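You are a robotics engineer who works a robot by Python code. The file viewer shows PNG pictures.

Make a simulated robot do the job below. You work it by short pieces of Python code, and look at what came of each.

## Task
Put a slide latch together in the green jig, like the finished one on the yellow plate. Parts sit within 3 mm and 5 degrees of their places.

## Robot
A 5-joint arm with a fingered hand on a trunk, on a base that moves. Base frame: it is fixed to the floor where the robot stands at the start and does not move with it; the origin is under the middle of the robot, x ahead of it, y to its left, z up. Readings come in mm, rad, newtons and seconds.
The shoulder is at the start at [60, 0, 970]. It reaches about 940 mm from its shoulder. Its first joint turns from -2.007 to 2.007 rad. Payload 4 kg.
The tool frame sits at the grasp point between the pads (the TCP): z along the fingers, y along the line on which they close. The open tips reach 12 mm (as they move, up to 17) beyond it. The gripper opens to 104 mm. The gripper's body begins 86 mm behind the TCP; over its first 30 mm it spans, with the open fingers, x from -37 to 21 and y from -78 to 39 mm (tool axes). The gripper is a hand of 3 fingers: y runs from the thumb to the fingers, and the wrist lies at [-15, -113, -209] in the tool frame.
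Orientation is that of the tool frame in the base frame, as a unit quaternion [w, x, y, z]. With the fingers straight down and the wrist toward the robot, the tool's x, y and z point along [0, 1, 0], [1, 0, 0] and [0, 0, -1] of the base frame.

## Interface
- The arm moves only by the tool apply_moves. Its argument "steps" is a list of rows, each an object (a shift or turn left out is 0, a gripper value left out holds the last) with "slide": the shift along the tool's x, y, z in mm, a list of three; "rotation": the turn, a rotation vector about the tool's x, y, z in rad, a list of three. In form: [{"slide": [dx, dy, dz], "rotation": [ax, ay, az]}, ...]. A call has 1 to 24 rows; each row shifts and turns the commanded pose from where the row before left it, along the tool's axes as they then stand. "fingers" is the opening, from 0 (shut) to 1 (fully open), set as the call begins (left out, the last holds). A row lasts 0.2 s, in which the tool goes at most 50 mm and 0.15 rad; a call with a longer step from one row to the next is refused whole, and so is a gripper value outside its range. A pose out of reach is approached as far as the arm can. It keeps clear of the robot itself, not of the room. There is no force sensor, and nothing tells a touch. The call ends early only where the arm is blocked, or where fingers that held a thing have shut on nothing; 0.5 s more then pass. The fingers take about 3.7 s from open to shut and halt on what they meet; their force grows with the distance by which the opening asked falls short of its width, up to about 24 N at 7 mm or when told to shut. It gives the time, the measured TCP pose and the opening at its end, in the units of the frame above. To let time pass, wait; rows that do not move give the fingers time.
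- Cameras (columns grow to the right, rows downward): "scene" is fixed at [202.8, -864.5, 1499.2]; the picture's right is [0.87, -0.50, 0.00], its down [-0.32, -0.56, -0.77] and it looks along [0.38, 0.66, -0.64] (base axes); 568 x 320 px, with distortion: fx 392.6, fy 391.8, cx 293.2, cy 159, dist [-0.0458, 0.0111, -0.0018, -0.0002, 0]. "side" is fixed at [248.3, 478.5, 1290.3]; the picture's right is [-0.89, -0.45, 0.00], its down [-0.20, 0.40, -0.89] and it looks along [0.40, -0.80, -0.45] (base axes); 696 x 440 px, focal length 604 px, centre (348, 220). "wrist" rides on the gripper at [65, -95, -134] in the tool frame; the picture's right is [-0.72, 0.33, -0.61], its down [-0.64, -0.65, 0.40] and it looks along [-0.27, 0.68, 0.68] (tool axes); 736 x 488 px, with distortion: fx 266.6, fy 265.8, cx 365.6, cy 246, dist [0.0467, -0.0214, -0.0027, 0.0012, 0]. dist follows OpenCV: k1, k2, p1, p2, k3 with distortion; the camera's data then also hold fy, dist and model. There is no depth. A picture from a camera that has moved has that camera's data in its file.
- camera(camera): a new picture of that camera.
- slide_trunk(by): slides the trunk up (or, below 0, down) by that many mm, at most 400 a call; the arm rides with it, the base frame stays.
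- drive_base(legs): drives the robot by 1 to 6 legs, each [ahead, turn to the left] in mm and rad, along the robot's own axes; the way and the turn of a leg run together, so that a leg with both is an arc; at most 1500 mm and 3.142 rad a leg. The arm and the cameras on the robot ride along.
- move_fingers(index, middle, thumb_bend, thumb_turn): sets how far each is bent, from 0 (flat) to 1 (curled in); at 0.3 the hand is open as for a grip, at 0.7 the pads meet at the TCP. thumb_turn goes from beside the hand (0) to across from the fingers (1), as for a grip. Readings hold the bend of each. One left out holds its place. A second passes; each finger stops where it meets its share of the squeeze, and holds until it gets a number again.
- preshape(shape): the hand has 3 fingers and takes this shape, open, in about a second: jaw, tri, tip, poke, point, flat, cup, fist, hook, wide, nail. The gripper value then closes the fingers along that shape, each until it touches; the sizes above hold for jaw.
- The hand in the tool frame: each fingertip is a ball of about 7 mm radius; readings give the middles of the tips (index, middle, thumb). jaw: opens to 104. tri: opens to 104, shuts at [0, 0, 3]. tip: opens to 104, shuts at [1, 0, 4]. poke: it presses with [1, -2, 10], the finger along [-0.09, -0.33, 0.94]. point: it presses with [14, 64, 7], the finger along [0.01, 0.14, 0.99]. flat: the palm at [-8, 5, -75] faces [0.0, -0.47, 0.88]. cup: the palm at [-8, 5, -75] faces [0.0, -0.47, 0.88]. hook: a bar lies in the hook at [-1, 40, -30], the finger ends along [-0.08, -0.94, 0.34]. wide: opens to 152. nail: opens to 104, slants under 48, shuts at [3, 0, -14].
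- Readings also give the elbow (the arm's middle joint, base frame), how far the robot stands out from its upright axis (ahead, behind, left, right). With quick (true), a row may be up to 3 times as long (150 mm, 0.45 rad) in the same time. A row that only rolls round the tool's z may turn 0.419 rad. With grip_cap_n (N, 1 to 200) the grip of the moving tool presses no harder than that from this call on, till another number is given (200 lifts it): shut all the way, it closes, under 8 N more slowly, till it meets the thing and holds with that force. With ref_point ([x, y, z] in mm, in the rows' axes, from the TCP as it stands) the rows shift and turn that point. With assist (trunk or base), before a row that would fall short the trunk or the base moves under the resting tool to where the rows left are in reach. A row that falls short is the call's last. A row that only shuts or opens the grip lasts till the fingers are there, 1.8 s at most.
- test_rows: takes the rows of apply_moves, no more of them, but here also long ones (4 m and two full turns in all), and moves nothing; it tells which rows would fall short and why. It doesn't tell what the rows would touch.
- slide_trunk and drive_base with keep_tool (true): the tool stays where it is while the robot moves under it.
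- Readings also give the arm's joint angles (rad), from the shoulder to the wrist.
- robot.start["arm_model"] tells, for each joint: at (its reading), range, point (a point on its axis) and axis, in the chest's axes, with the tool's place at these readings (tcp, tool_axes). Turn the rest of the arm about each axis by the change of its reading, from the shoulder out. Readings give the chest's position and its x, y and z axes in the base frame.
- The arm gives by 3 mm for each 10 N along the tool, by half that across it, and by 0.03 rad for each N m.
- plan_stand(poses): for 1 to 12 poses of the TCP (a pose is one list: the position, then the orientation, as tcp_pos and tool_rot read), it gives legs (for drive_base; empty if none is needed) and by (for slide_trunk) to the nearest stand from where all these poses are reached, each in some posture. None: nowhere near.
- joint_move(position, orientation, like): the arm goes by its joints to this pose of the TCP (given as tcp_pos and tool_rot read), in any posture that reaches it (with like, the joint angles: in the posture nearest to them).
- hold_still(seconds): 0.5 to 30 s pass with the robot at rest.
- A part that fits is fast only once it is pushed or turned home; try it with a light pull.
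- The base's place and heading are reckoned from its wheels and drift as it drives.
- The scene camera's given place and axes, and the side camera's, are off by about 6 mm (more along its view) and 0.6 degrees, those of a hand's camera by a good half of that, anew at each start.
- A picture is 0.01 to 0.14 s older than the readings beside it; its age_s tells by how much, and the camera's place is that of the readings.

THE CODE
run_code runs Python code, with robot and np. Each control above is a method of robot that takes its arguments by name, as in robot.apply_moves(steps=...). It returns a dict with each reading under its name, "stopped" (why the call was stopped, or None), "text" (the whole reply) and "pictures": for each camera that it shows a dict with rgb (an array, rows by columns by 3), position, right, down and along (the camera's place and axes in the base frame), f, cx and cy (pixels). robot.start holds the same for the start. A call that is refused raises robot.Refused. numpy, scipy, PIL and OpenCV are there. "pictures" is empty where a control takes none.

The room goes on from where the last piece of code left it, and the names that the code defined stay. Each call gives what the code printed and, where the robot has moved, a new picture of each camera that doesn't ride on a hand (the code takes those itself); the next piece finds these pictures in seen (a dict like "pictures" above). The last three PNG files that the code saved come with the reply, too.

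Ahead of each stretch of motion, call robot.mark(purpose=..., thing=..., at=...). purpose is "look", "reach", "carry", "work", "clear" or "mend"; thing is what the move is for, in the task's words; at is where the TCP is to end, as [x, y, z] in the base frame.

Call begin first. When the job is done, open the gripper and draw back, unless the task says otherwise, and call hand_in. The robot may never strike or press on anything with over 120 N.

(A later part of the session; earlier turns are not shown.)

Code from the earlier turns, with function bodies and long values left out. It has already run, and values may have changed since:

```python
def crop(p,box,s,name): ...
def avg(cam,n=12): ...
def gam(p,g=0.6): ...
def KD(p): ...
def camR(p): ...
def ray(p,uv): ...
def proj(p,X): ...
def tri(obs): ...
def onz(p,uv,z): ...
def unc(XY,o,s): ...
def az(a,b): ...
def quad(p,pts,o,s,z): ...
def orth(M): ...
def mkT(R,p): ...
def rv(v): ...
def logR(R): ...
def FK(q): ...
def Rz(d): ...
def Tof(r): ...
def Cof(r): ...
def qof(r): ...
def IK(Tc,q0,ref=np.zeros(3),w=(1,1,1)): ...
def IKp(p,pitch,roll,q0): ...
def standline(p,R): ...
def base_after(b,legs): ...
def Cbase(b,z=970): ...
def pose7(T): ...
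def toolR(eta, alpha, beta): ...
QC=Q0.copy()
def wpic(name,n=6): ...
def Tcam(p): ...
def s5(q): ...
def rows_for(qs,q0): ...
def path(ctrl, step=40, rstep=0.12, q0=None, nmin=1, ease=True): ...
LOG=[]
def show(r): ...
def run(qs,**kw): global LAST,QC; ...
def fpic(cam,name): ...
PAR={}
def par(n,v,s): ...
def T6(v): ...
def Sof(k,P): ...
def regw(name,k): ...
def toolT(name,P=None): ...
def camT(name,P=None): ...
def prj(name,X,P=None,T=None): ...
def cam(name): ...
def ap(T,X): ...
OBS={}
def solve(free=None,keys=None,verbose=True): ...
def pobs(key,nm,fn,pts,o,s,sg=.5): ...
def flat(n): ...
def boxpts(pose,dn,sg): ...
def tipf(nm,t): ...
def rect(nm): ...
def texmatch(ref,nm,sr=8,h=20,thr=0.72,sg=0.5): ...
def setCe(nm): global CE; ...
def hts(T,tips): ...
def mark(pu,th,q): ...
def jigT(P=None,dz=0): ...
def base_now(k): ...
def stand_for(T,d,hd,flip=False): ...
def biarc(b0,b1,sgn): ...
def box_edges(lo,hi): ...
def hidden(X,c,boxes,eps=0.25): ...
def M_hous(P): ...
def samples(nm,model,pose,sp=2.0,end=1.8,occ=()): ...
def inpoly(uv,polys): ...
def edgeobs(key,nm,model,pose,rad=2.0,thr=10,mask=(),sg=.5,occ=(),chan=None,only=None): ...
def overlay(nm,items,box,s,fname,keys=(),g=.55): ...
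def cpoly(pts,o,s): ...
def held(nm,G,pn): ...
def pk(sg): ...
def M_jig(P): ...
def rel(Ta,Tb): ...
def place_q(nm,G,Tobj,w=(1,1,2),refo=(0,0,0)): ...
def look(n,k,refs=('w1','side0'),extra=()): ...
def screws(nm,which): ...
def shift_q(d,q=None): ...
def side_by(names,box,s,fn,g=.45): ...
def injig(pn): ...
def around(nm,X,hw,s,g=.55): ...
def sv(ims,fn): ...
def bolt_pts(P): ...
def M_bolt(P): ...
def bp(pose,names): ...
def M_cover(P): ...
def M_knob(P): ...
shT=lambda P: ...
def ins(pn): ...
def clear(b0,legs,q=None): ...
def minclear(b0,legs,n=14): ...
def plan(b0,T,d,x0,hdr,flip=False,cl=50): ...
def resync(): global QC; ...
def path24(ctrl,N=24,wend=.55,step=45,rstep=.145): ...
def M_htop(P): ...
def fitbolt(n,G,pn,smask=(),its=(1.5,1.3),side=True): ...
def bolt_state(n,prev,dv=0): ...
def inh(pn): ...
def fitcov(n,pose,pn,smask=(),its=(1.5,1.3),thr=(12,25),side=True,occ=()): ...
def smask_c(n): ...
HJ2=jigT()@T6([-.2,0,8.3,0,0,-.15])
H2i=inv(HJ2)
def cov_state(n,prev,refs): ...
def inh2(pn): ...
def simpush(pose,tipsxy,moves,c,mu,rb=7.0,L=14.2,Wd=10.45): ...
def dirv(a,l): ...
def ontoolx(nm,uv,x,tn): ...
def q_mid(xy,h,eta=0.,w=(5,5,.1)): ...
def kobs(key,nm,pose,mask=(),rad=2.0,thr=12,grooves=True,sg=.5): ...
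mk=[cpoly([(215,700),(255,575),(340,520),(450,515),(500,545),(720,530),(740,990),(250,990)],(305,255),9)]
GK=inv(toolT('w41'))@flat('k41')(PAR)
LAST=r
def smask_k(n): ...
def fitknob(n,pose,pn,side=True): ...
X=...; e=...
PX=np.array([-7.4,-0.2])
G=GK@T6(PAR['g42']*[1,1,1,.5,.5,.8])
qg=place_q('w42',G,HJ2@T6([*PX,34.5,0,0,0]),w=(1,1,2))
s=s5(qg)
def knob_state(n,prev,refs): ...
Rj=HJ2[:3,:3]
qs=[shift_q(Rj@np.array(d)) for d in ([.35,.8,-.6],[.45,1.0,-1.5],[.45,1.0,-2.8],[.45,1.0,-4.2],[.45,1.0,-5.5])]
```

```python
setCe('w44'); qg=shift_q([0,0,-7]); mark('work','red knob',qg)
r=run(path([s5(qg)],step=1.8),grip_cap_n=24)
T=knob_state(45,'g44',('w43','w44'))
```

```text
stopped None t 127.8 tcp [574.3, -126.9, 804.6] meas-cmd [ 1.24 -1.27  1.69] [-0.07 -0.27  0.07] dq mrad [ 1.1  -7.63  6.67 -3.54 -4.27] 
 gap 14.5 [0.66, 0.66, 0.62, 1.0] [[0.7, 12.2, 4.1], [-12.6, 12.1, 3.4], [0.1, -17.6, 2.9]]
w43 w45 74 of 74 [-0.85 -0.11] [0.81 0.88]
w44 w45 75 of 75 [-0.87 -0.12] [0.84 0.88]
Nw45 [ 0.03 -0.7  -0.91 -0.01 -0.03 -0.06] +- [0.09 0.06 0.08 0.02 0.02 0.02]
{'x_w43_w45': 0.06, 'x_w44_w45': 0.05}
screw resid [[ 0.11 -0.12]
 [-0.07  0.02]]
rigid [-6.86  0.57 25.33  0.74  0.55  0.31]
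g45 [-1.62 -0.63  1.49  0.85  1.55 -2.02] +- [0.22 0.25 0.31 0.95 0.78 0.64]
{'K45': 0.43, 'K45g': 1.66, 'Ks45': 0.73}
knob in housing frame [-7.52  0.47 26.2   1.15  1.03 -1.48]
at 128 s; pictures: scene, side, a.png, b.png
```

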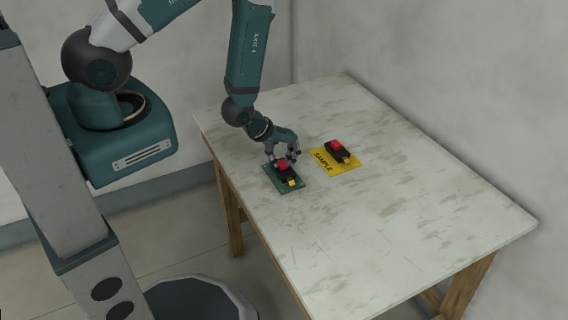

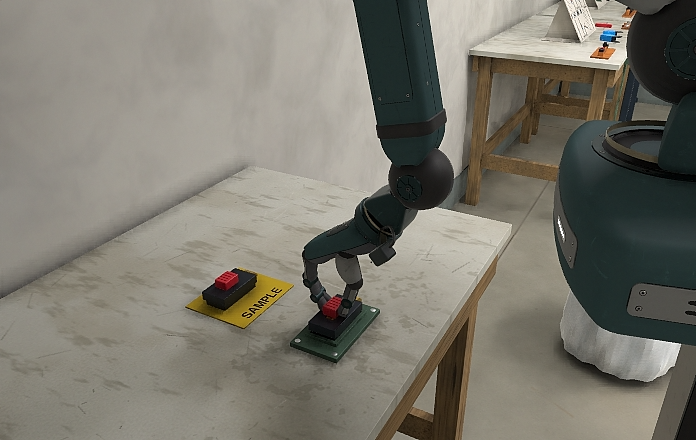

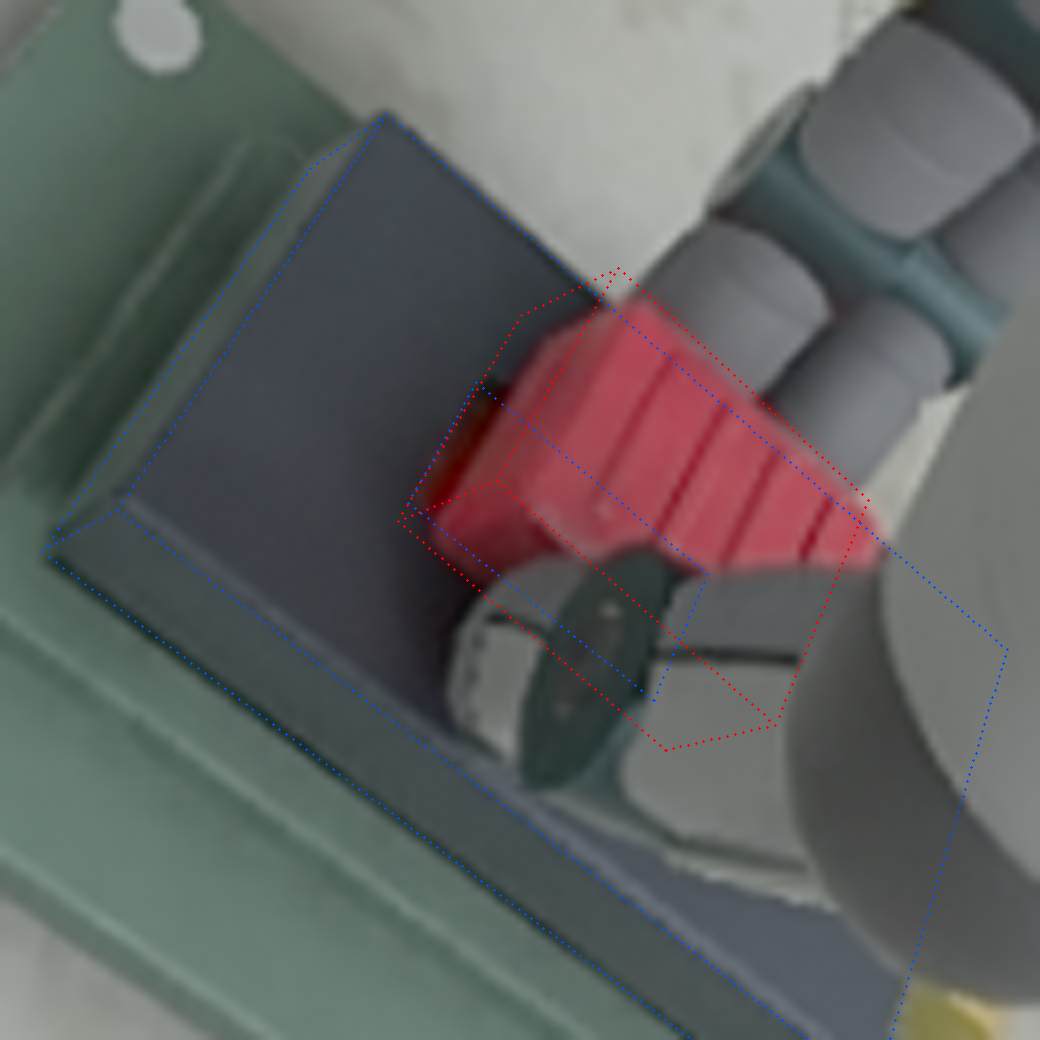

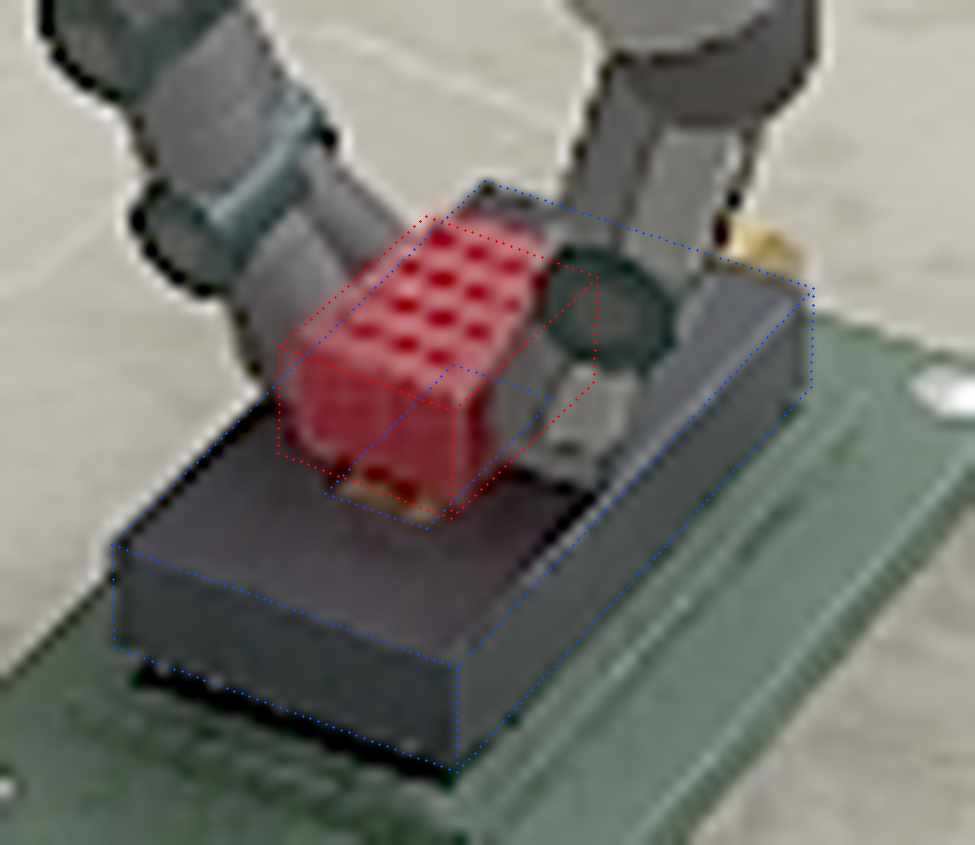

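```python
side_by(['w44','w45'],(295,235,415,365),6,'a.png')
side_by(['side44','side45'],(300,275,375,345),9,'b.png')
for q,l in LOG[-8:]: print(l['t'],l['finger_gap'],l['fingertips'])
```

```text
109.9 75.8 [[5.6, 44.3, 4.1], [-11.3, 45.3, 4.3], [-0.4, -46.5, 2.9]]
111.1 75.8 [[5.6, 44.3, 4.1], [-11.3, 45.3, 4.3], [-0.4, -46.5, 2.9]]
112.8 75.8 [[5.6, 44.3, 4.1], [-11.3, 45.3, 4.3], [-0.4, -46.5, 2.9]]
117.4 16.3 [[5.8, 12.9, 3.3], [-9.5, 13.6, 3.7], [0.0, -19.2, 2.8]]
123.6 16.2 [[7.8, 12.2, 4.5], [-10.8, 12.5, 3.7], [0.0, -18.8, 2.1]]
125.1 16.2 [[7.8, 12.2, 4.5], [-10.8, 12.5, 3.7], [0.0, -18.8, 2.1]]
126.5 16.1 [[7.8, 12.2, 4.5], [-10.8, 12.5, 3.7], [0.0, -18.8, 2.1]]
127.8 14.5 [[0.7, 12.2, 4.1], [-12.6, 12.1, 3.4], [0.1, -17.6, 2.9]]
at 128 s; pictures: a.png, b.png
```

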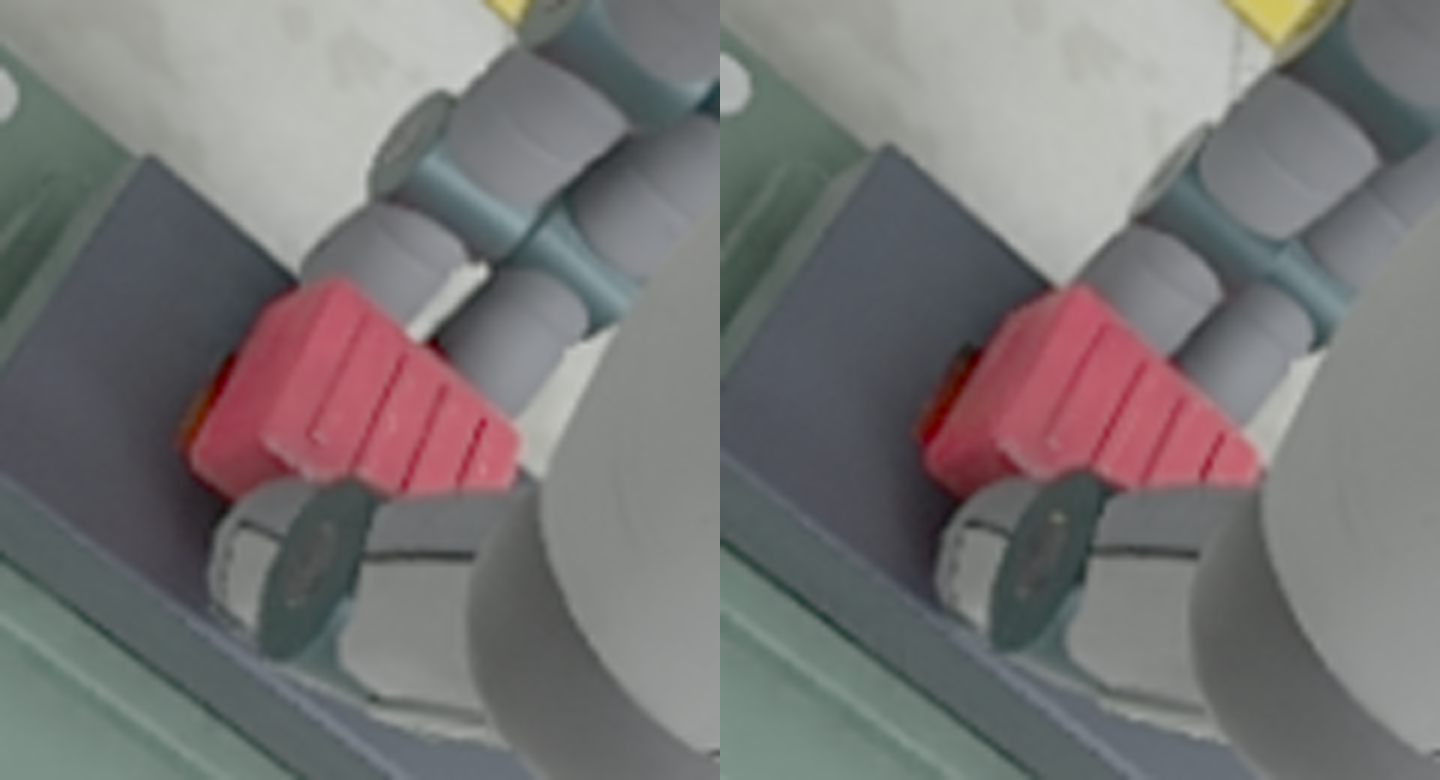

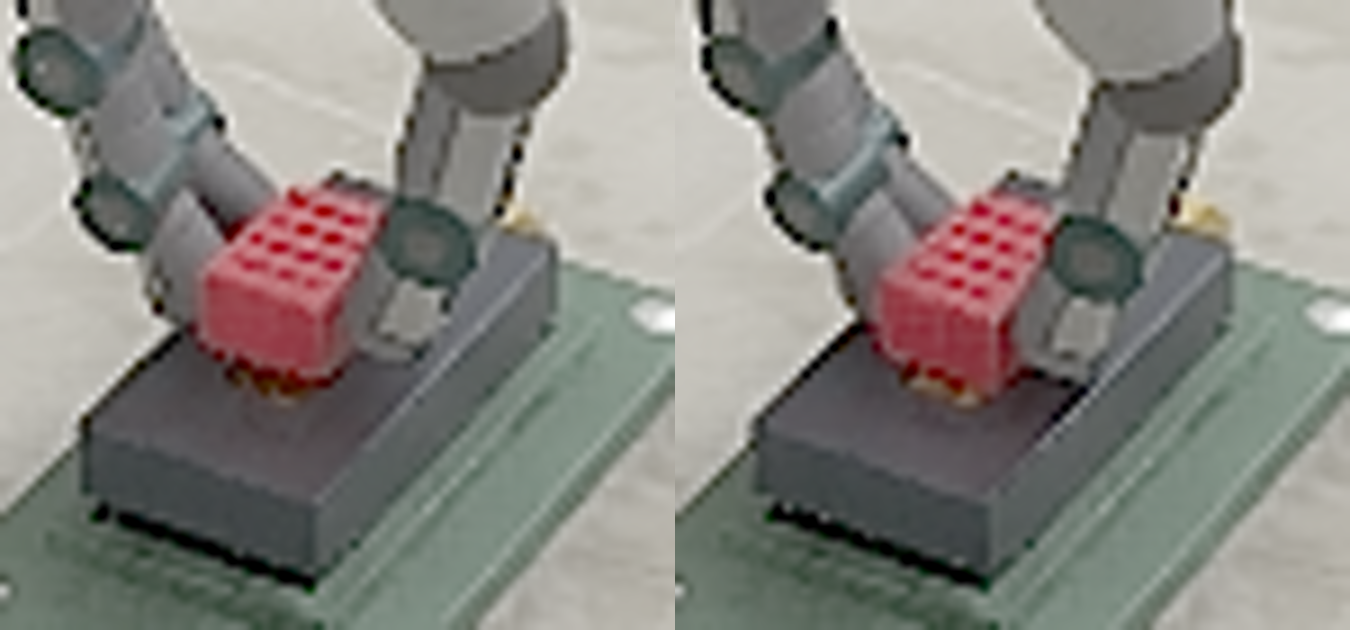

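```python
print(PAR['g44'])
for dx in (2,3):
    p=np.array(PAR['g44'],float).copy();p[0]+=dx
    par('g45',p,[1.5,1,1,2,2,2])
    T=fitknob(45,held('w45',GK,'g45'),'g45')
overlay('w45',[(M_knob,held('w45',GK,'g45')),(M_cover,inh2('cj'))],(275,245,405,375),8,'a.png',g=.55)
overlay('side45',[(M_knob,held('w45',GK,'g45')),(M_cover,inh2('cj'))],(300,280,375,345),13,'b.png',g=.55)
Tt=toolT('w45');print(ap(H2i@Tt,np.array(LAST['fingertips'])))
```

```text
[-0.96 -0.55  0.61  0.46  1.08 -0.21]
g45 [ 1.04 -0.77  1.33 -0.01 -0.32 -3.5 ] +- [0.17 0.3  0.31 1.27 0.43 0.46]
{'K45': 0.17, 'K45g': 0.1, 'Ks45': 0.19}
knob in housing frame [-4.86  0.36 26.07  0.3  -0.83 -2.98]
g45 [ 1.05 -0.77  1.32 -0.1  -0.33 -3.52] +- [0.17 0.3  0.31 1.28 0.43 0.46]
{'K45': 0.17, 'K45g': 0.1, 'Ks45': 0.19}
knob in housing frame [-4.84  0.36 26.05  0.21 -0.85 -3.  ]
[[ -9.62  15.71  32.96]
 [  3.68  15.83  33.73]
 [ -8.52 -14.08  33.99]]
at 128 s; pictures: a.png, b.png
```

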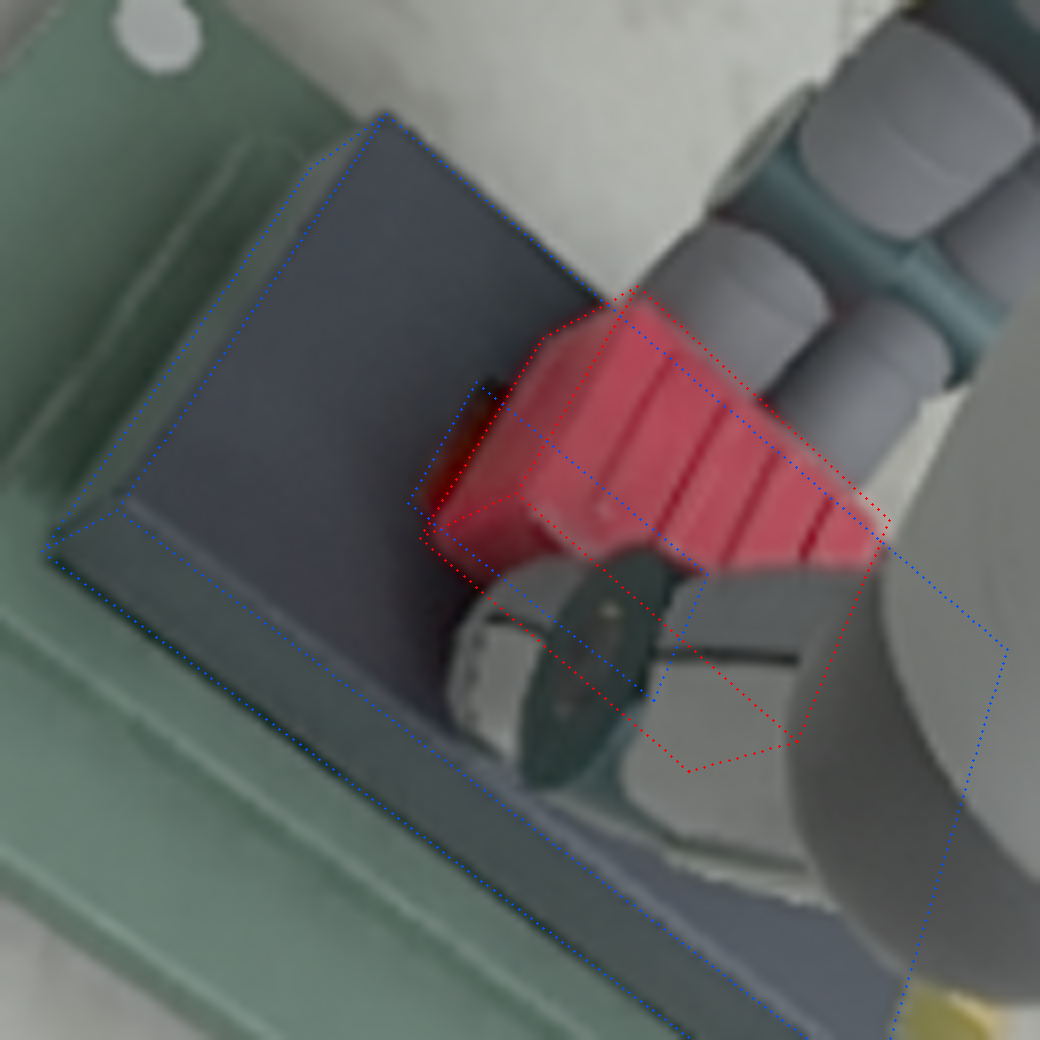

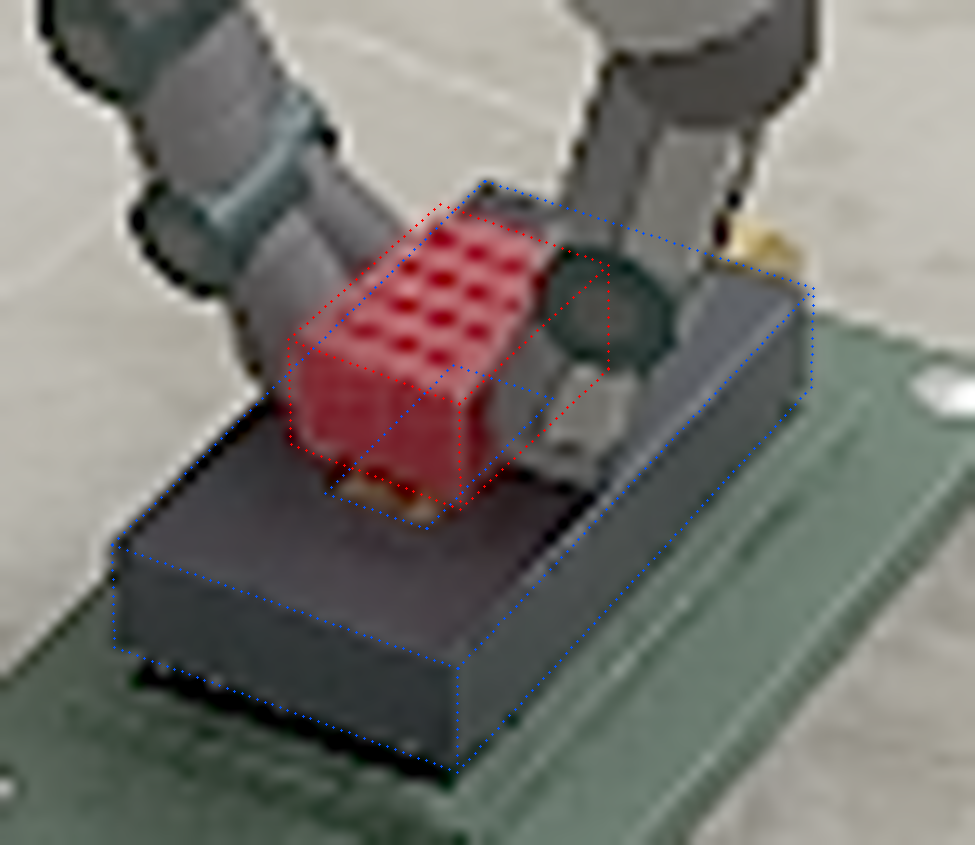

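```python
def knob_state(n,prev,refs):
    look(n,7,refs);nm='w%d'%n;screws(nm,[0,1]);solve(['N'+nm],[k for k in OBS if OBS[k][0]==nm],verbose=False)
    pn='g%d'%n;par(pn,PAR[prev],[1.5,1,1,2,2,2]);print('rigid',rel(HJ2,held(nm,GK,prev)(PAR)))
    T=fitknob(n,held(nm,GK,pn),pn)
    overlay(nm,[(M_knob,held(nm,GK,pn)),(M_cover,inh2('cj'))],(275,245,405,375),8,'a.png',g=.55)
    overlay('side%d'%n,[(M_knob,held(nm,GK,pn)),(M_cover,inh2('cj'))],(300,280,375,345),13,'b.png',g=.55)
    print('tips',ap(H2i@toolT(nm),np.array(LAST['fingertips'])));return T
qg=shift_q([0,0.5,-6]); mark('work','red knob',qg)
r=run(path([s5(qg)],step=1.8))
T=knob_state(46,'g45',('w44','w45'))
```

```text
stopped None t 129.0 tcp [572.5, -127.1, 804.8] meas-cmd [-0.84 -2.64  8.26] [ 0.08 -0.39  0.  ] dq mrad [  1.5  -23.54  15.13   1.9   -0.27] 
 gap 14.5 [0.66, 0.66, 0.62, 1.0] [[0.7, 11.8, 3.2], [-12.6, 12.1, 3.4], [-1.5, -17.7, 2.8]]
w44 w46 75 of 76 [-0.16 -1.04] [0.86 0.42]
w45 w46 76 of 76 [-0.15 -1.05] [0.86 0.41]
Nw46 [ 0.76  1.18  0.13  0.06 -0.05 -0.12] +- [0.09 0.06 0.08 0.02 0.02 0.02]
{'x_w44_w46': 0.06, 'x_w45_w46': 0.05}
screw resid [[ 0.04 -0.1 ]
 [-0.04  0.02]]
rigid [-5.11  0.22 24.41  0.27 -0.75 -3.06]
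g46 [ 1.35 -0.65  1.53 -0.11  0.34 -3.51] +- [0.17 0.27 0.29 1.22 0.44 0.46]
{'K46': 0.18, 'K46g': 0.08, 'Ks46': 0.21}
knob in housing frame [-4.82  0.33 24.63  0.26 -0.07 -3.05]
tips [[ -9.84  15.16  32.25]
 [  3.45  15.67  32.09]
 [ -7.18 -14.31  32.45]]
at 129 s; pictures: scene, side, a.png, b.png
```

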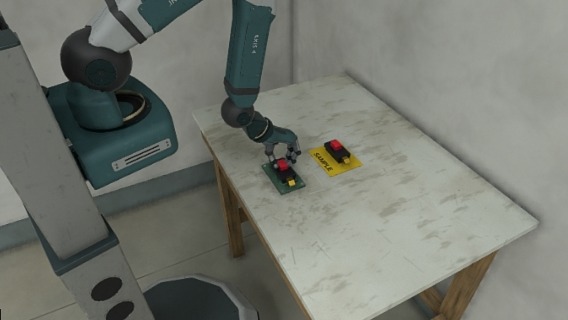

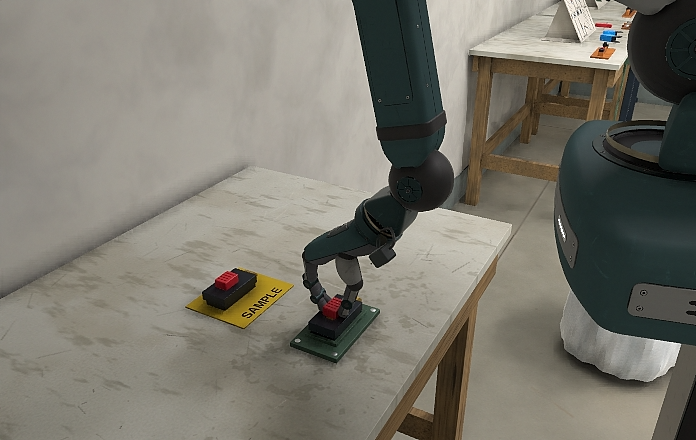

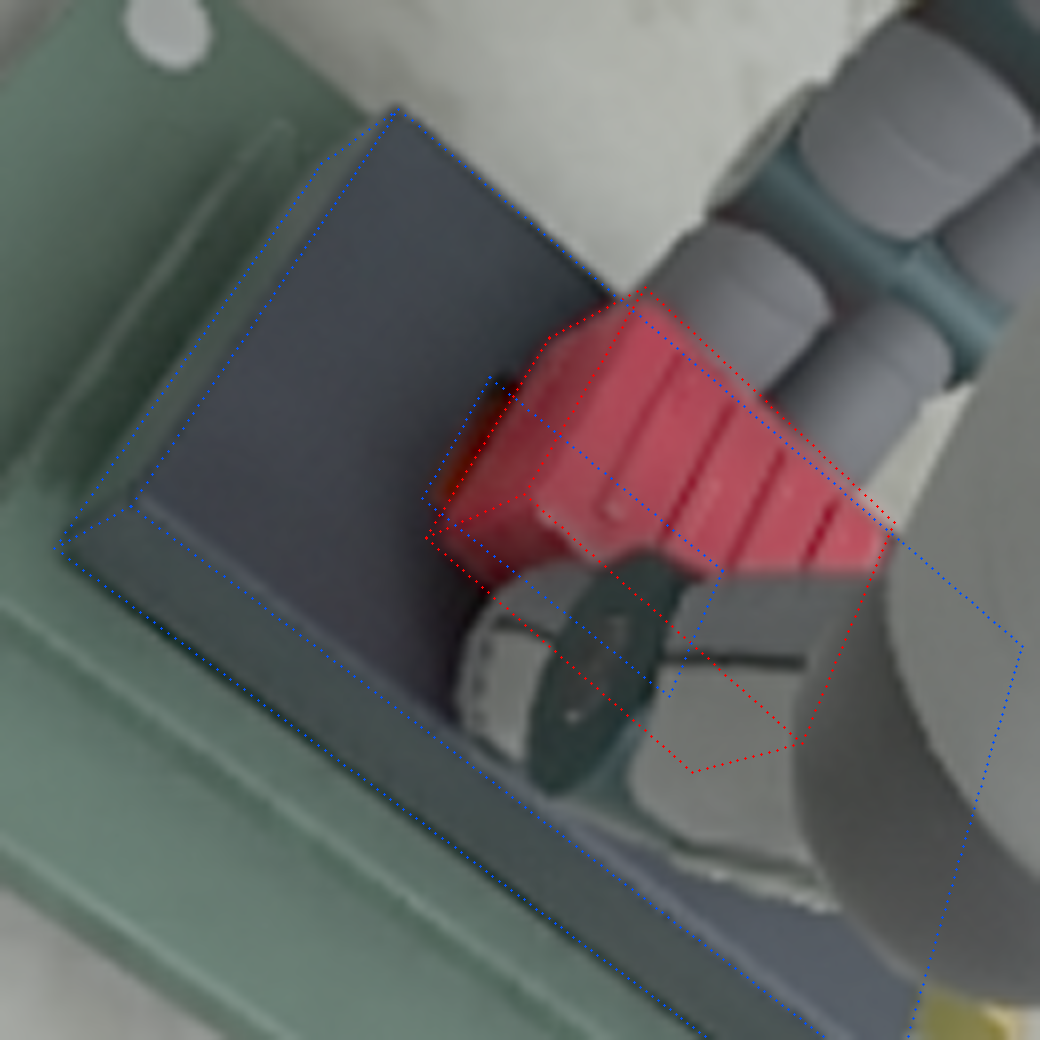

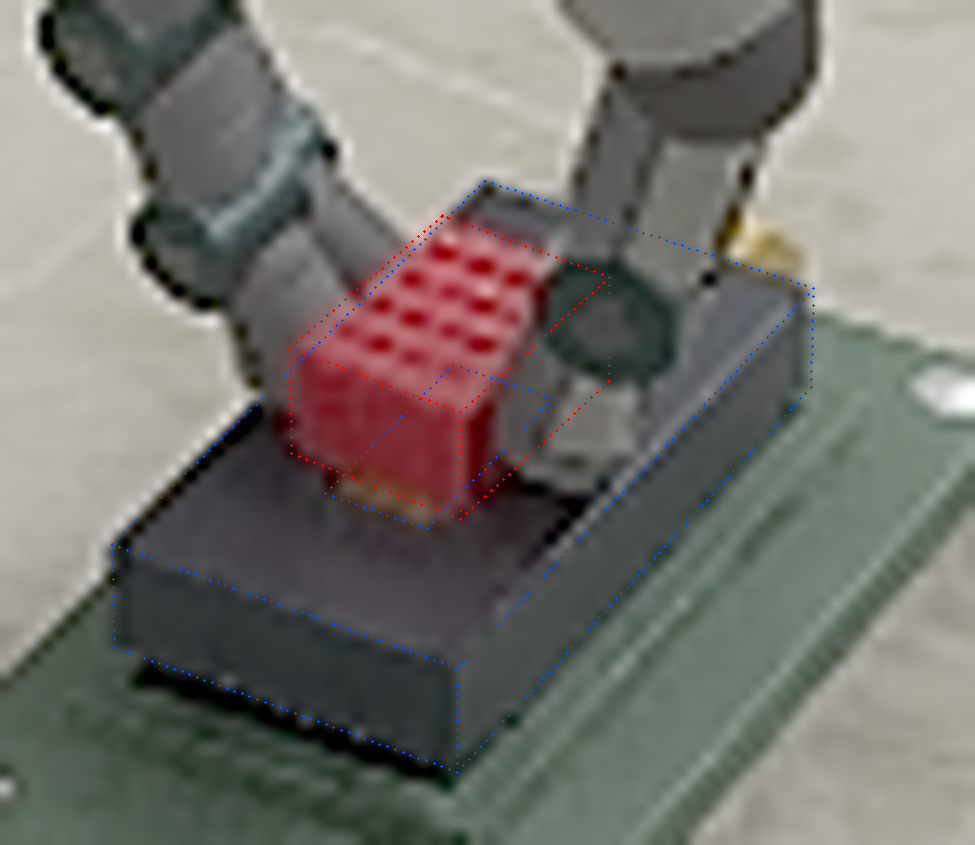

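```python
qg=shift_q([0,1.0,10.8]); mark('work','red knob',qg)
r=run(path([s5(qg)],step=3))
T=knob_state(47,'g46',('w45','w46'))
side_by(['side46','side47'],(300,275,375,350),9,'c.png')
```

```text
stopped None t 130.5 tcp [574.2, -125.7, 807.1] meas-cmd [-0.81 -1.55  1.02] [-0.32 -0.05  0.32] dq mrad [ 0.24  1.08  1.78 -3.36 -9.27] 
 gap 13.9 [0.66, 0.66, 0.62, 1.0] [[1.3, 13.2, 4.6], [-12.6, 12.1, 3.4], [-1.5, -17.7, 2.8]]
w45 w47 75 of 75 [-0.3  -0.13] [0.3  0.27]
w46 w47 74 of 74 [-0.31 -0.14] [0.28 0.28]
Nw47 [-0.19  0.42  0.06 -0.01 -0.01 -0.1 ] +- [0.09 0.06 0.08 0.02 0.02 0.02]
{'x_w45_w47': 0.05, 'x_w46_w47': 0.05}
screw resid [[-0.02 -0.17]
 [-0.04 -0.01]]
rigid [-5.86  0.6  27.85 -0.01 -0.36 -2.48]
g47 [ 1.16 -0.74  0.7   0.32  2.   -4.09] +- [0.18 0.31 0.32 1.29 0.45 0.47]
{'K47': 0.36, 'K47g': 0.12, 'Ks47': 0.46}
knob in housing frame [-6.03  0.51 27.02  0.41  1.31 -3.05]
tips [[-11.7   16.79  33.97]
 [  2.22  16.05  35.28]
 [ -8.12 -14.03  35.74]]
at 131 s; pictures: scene, side, a.png, b.png, c.png
```

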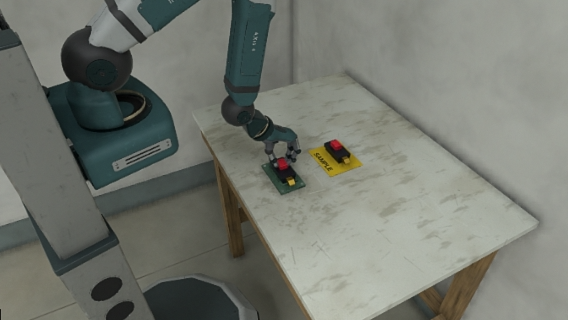

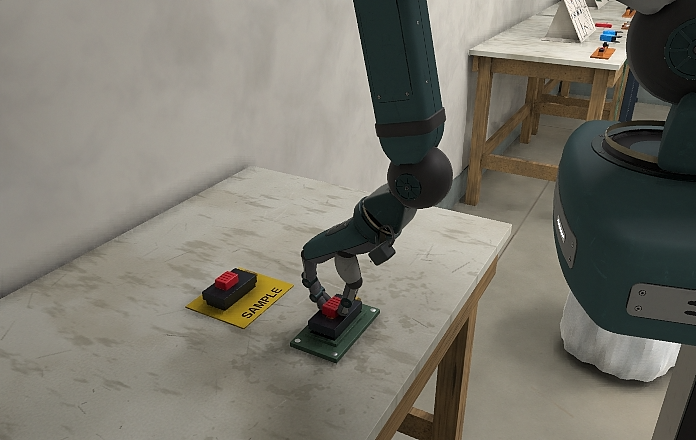

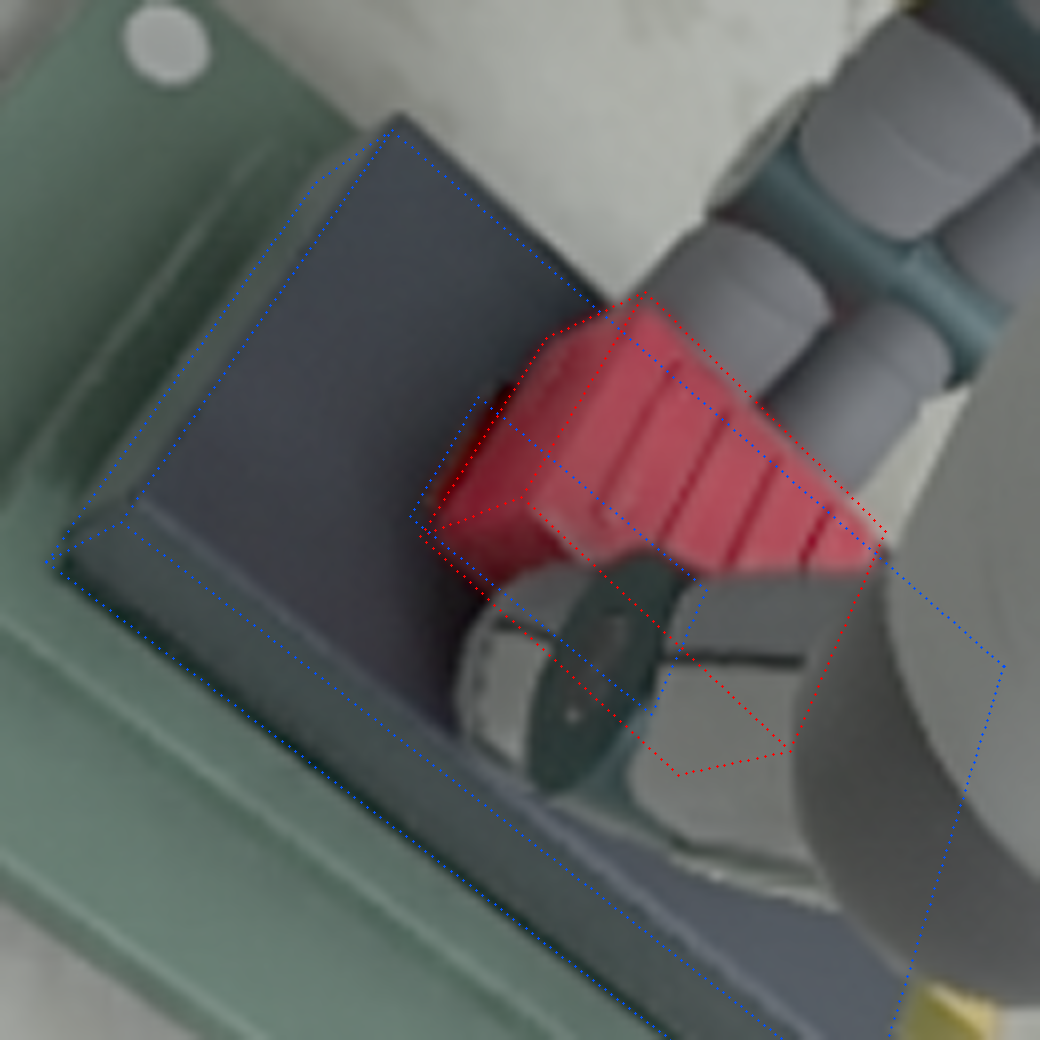

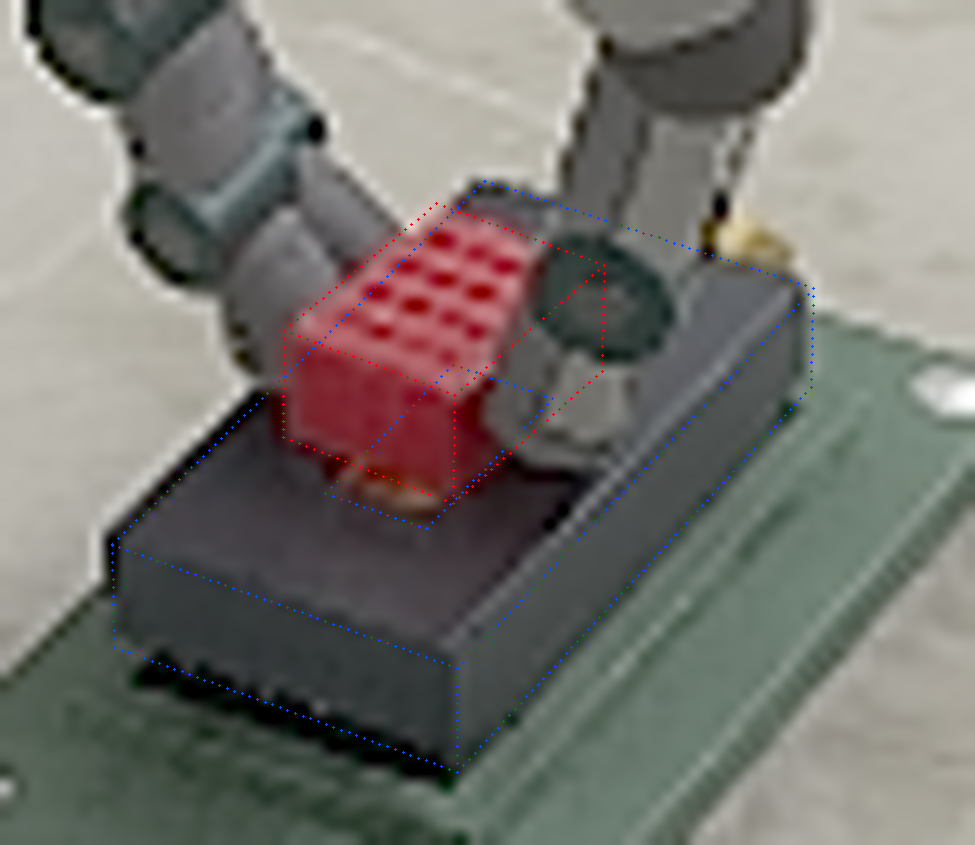

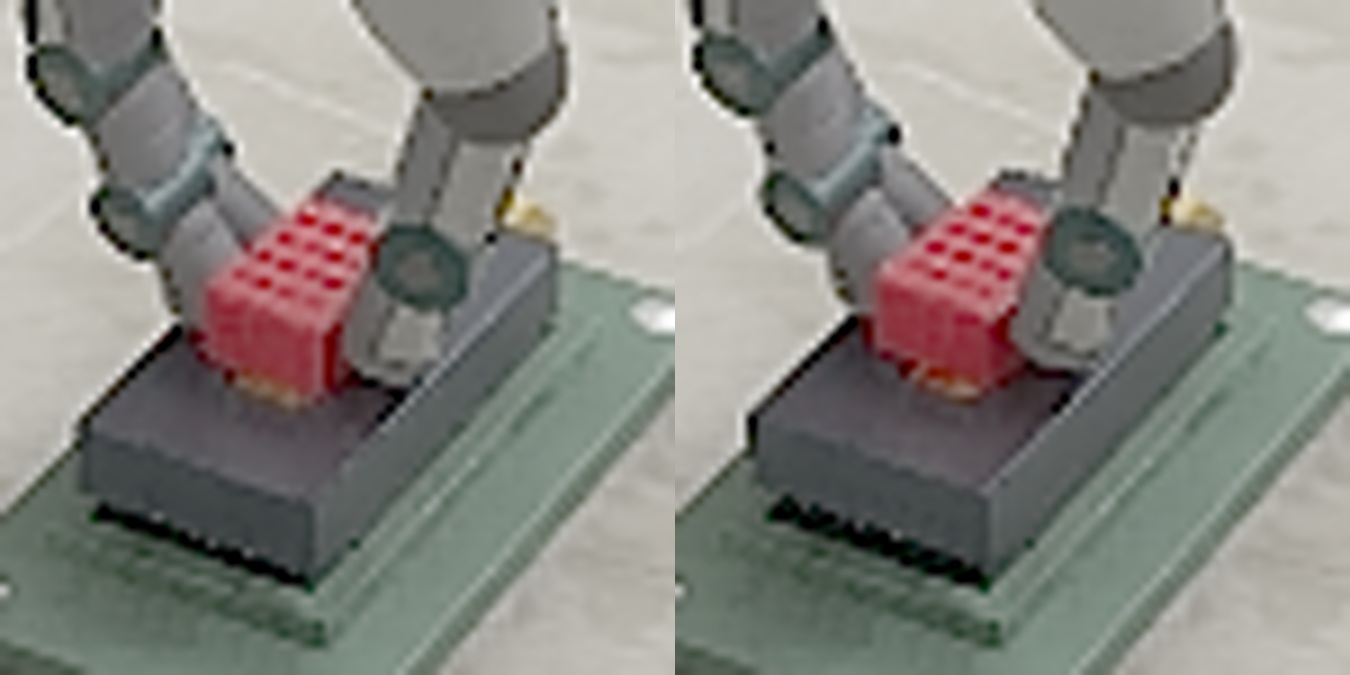

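```python
wm=[np.array([(325,285),(350,275),(410,240),(420,380),(370,360),(326,338)])]
sm=[np.array([(318,280),(360,280),(360,300),(350,318),(338,324),(318,318)])]
def fitc(n,pn,init):
    par(pn,init,[2,2,3,3,3,3])
    for it in range(3):
        a=edgeobs('C%d'%n,'w%d'%n,M_cover,inh2(pn),rad=2.0,thr=4,mask=wm)
        b=edgeobs('Cs%d'%n,'side%d'%n,M_cover,inh2(pn),rad=1.5,thr=8,mask=sm)
        solve([pn],['C%d'%n,'Cs%d'%n],verbose=it==2)
fitc(46,'c46',PAR['cj']);fitc(47,'c47',PAR['cj']+[0,0,1.5,0,0,0])
overlay('w47',[(M_cover,inh2('c47'))],(275,245,405,375),8,'a.png',g=.55)
```

```text
c46 [-1.8  -0.81  9.88 -2.8   0.34 -0.76] +- [0.08 0.11 0.19 0.24 0.18 0.11]
{'C46': 0.62, 'Cs46': 0.6}
c47 [-1.68 -1.56  9.1  -7.95  0.41 -0.76] +- [0.1  0.12 0.24 0.3  0.21 0.13]
{'C47': 0.63, 'Cs47': 0.77}
at 131 s; pictures: a.png
```

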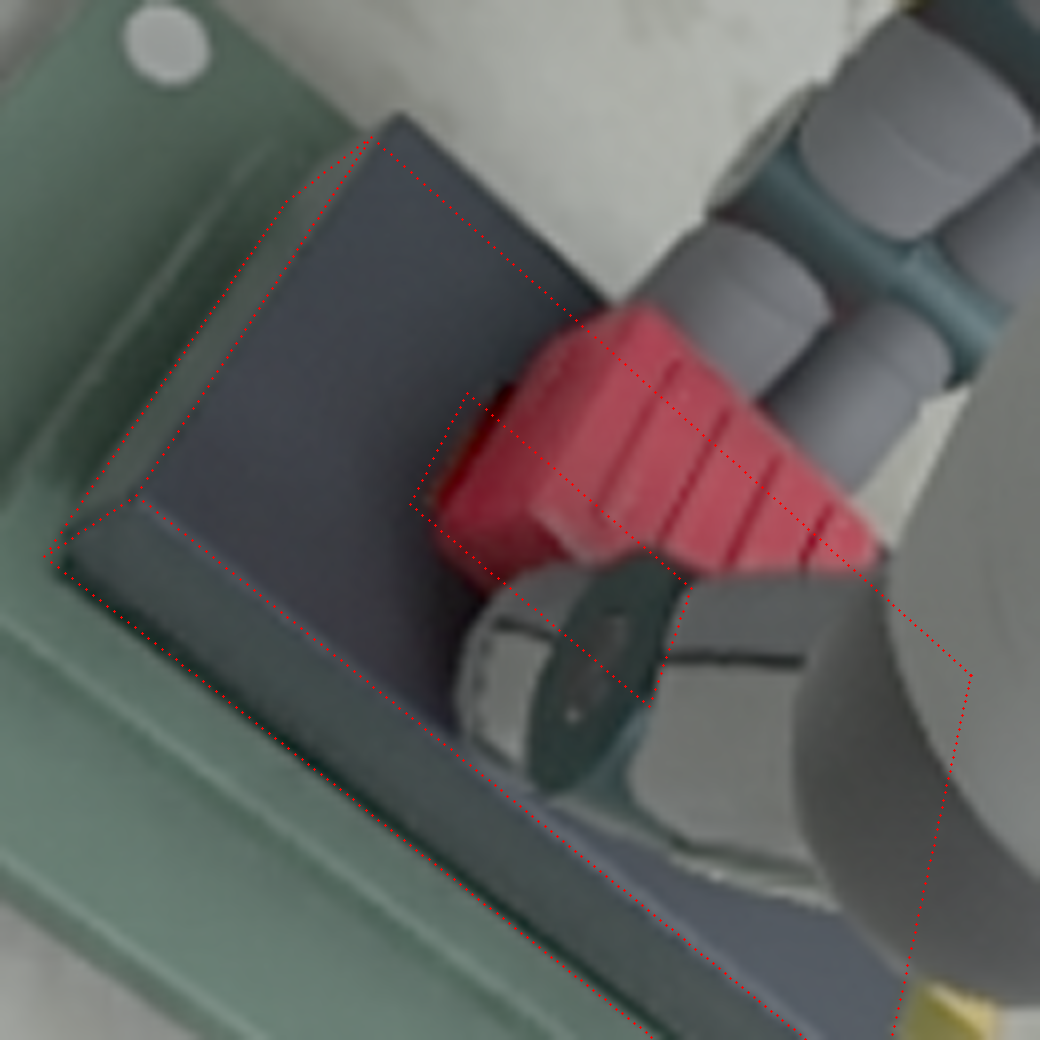

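```python
qg=shift_q([-0.2,1.2,-3.3]); mark('carry','slide latch',qg)
r=run(path([s5(shift_q([-0.1,0,-2.6])),s5(qg)],step=1.3))
T=knob_state(48,'g47',('w46','w47'))
```

```text
stopped None t 132.0 tcp [573.9, -124.8, 804.2] meas-cmd [-0.89 -1.91  1.4 ] [-0.31 -0.04  0.13] dq mrad [ 3.56 -1.18  3.47 -5.8  -9.27] 
 gap 13.8 [0.66, 0.66, 0.62, 1.0] [[1.3, 13.2, 4.6], [-12.6, 12.1, 3.4], [-1.5, -17.7, 2.8]]
w46 w48 75 of 75 [-1.1   0.22] [0.95 0.89]
w47 w48 77 of 77 [-1.05  0.23] [0.98 0.88]
Nw48 [-0.71 -0.58 -0.76 -0.05  0.   -0.14] +- [0.08 0.06 0.08 0.02 0.02 0.01]
{'x_w46_w48': 0.05, 'x_w47_w48': 0.05}
screw resid [[-0.24 -0.25]
 [-0.08 -0.02]]
rigid [-6.56 -0.46 24.5   0.47  1.32 -3.  ]
g48 [ 1.17 -0.55  0.96  1.16  1.26 -3.91] +- [0.17 0.28 0.3  1.25 0.45 0.47]
{'K48': 0.22, 'K48g': 0.09, 'Ks48': 0.21}
knob in housing frame [-6.56 -0.26 24.77  1.31  0.59 -2.83]
tips [[-12.23  15.82  31.47]
 [  1.68  15.08  32.78]
 [ -8.63 -15.    33.2 ]]
at 132 s; pictures: scene, side, a.png, b.png
```

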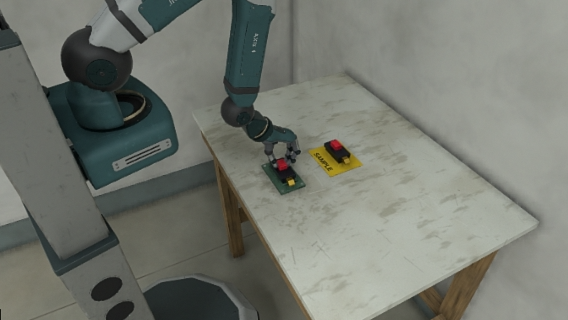

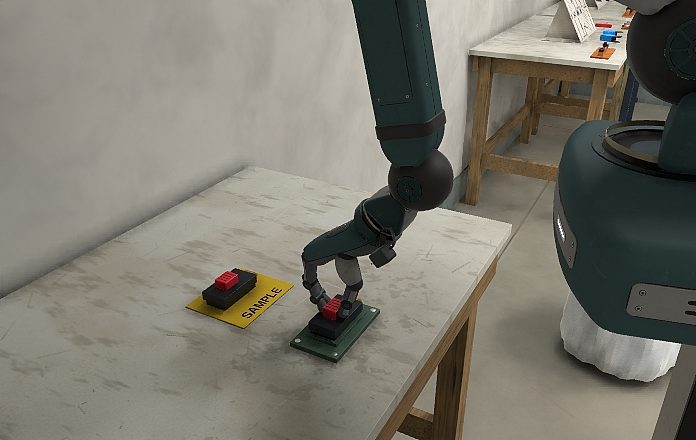

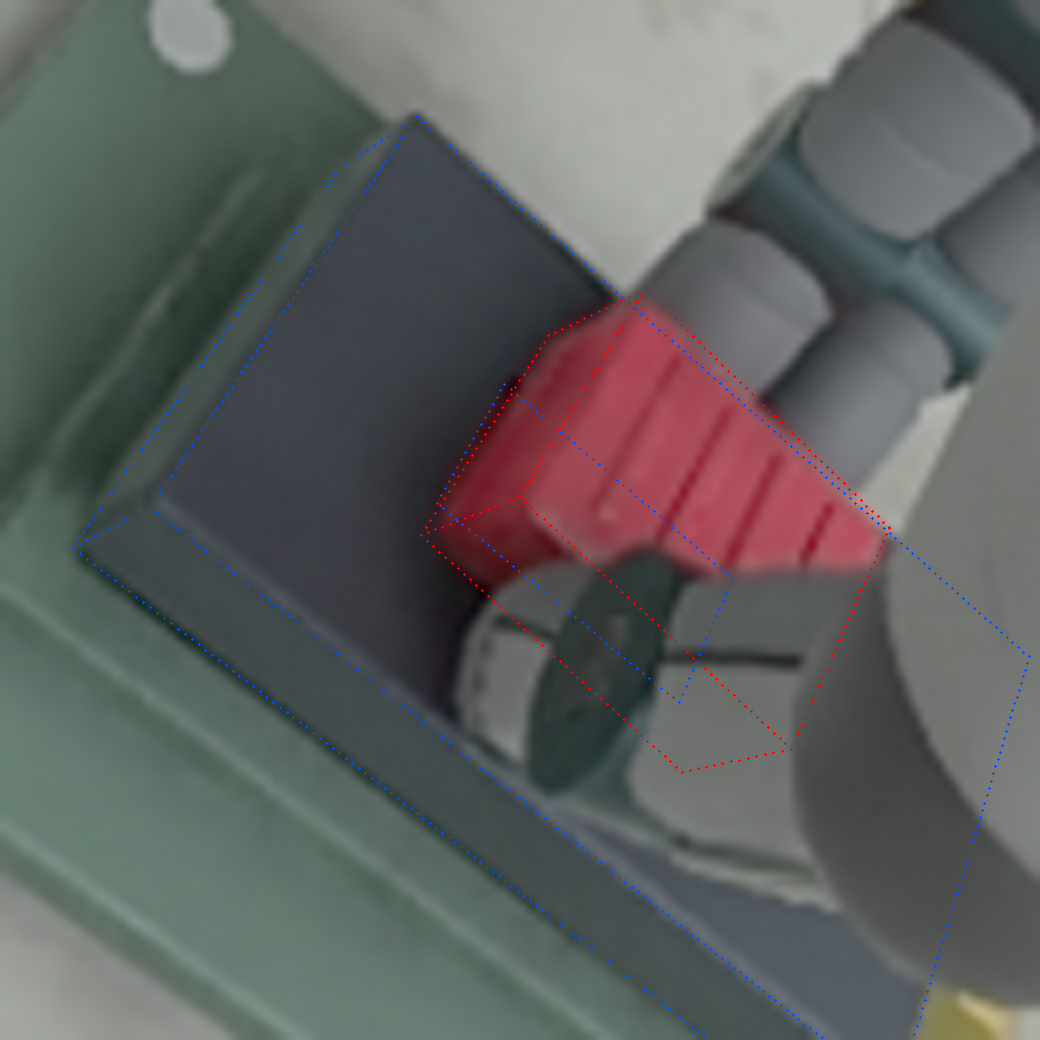

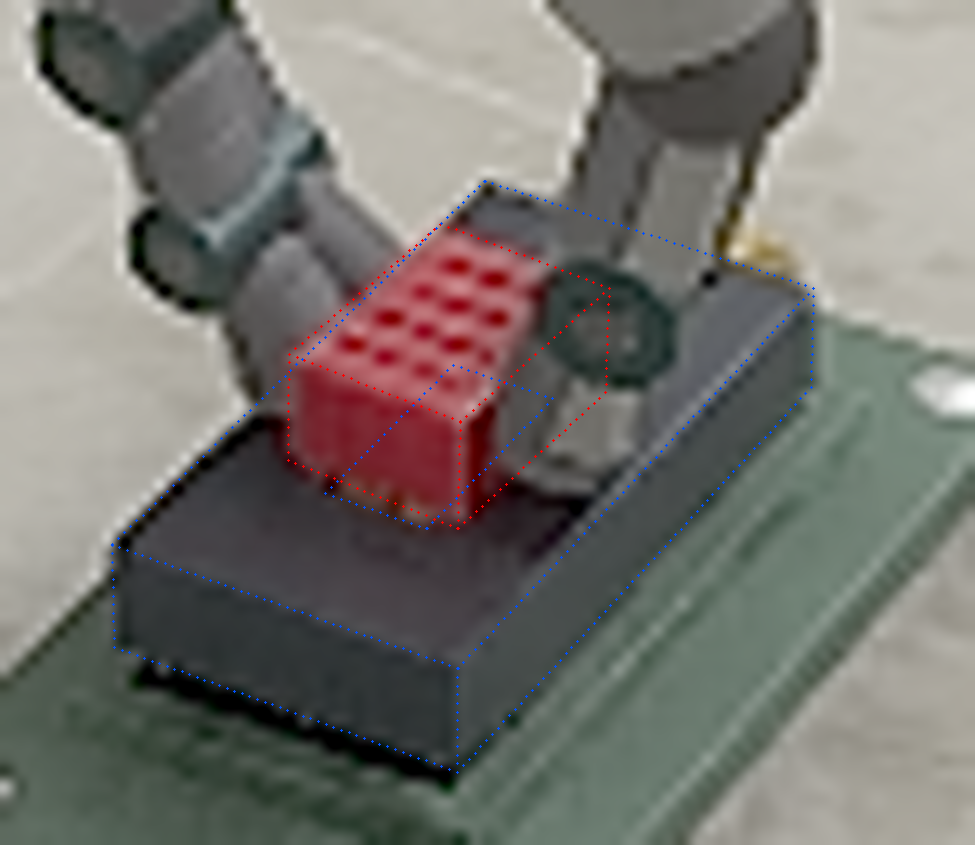

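```python
mark('clear','red knob',QC)
r=run([QC],fingers=0.5)
n=49;look(n,7,('w47','w48'));nm='w49';screws(nm,[0,1]);solve(['N'+nm],[k for k in OBS if OBS[k][0]==nm],verbose=False)
par('k49',[-6.56,-0.26,24.77,0,0,-2],[2,2,2,2,2,3])
overlay(nm,[(M_knob,inh2('k49')),(M_cover,inh2('cj'))],(275,245,405,375),8,'a.png',g=.55)
overlay('side%d'%n,[(M_knob,inh2('k49')),(M_cover,inh2('cj'))],(300,280,375,345),13,'b.png',g=.55)
```

```text
stopped None t 133.3 tcp [573.3, -125.0, 802.9] meas-cmd [-1.47 -2.13  0.12] [-0.32 -0.05  0.13] dq mrad [ 3.56  2.82  2.47 -6.8  -7.27] 
 gap 51.5 [0.5, 0.5, 0.5, 1.0] [[5.7, 32.9, 4.1], [-10.8, 33.3, 4.1], [-0.5, -34.8, 2.8]]
w47 w49 73 of 74 [-0.29 -0.07] [0.55 0.5 ]
w48 w49 75 of 75 [-0.3  -0.08] [0.53 0.5 ]
Nw49 [-0.3  -0.68 -0.48 -0.02  0.02 -0.09] +- [0.08 0.06 0.08 0.02 0.02 0.01]
{'x_w47_w49': 0.05, 'x_w48_w49': 0.05}
screw resid [[-0.21 -0.1 ]
 [-0.13 -0.02]]
at 133 s; pictures: scene, side, a.png, b.png
```

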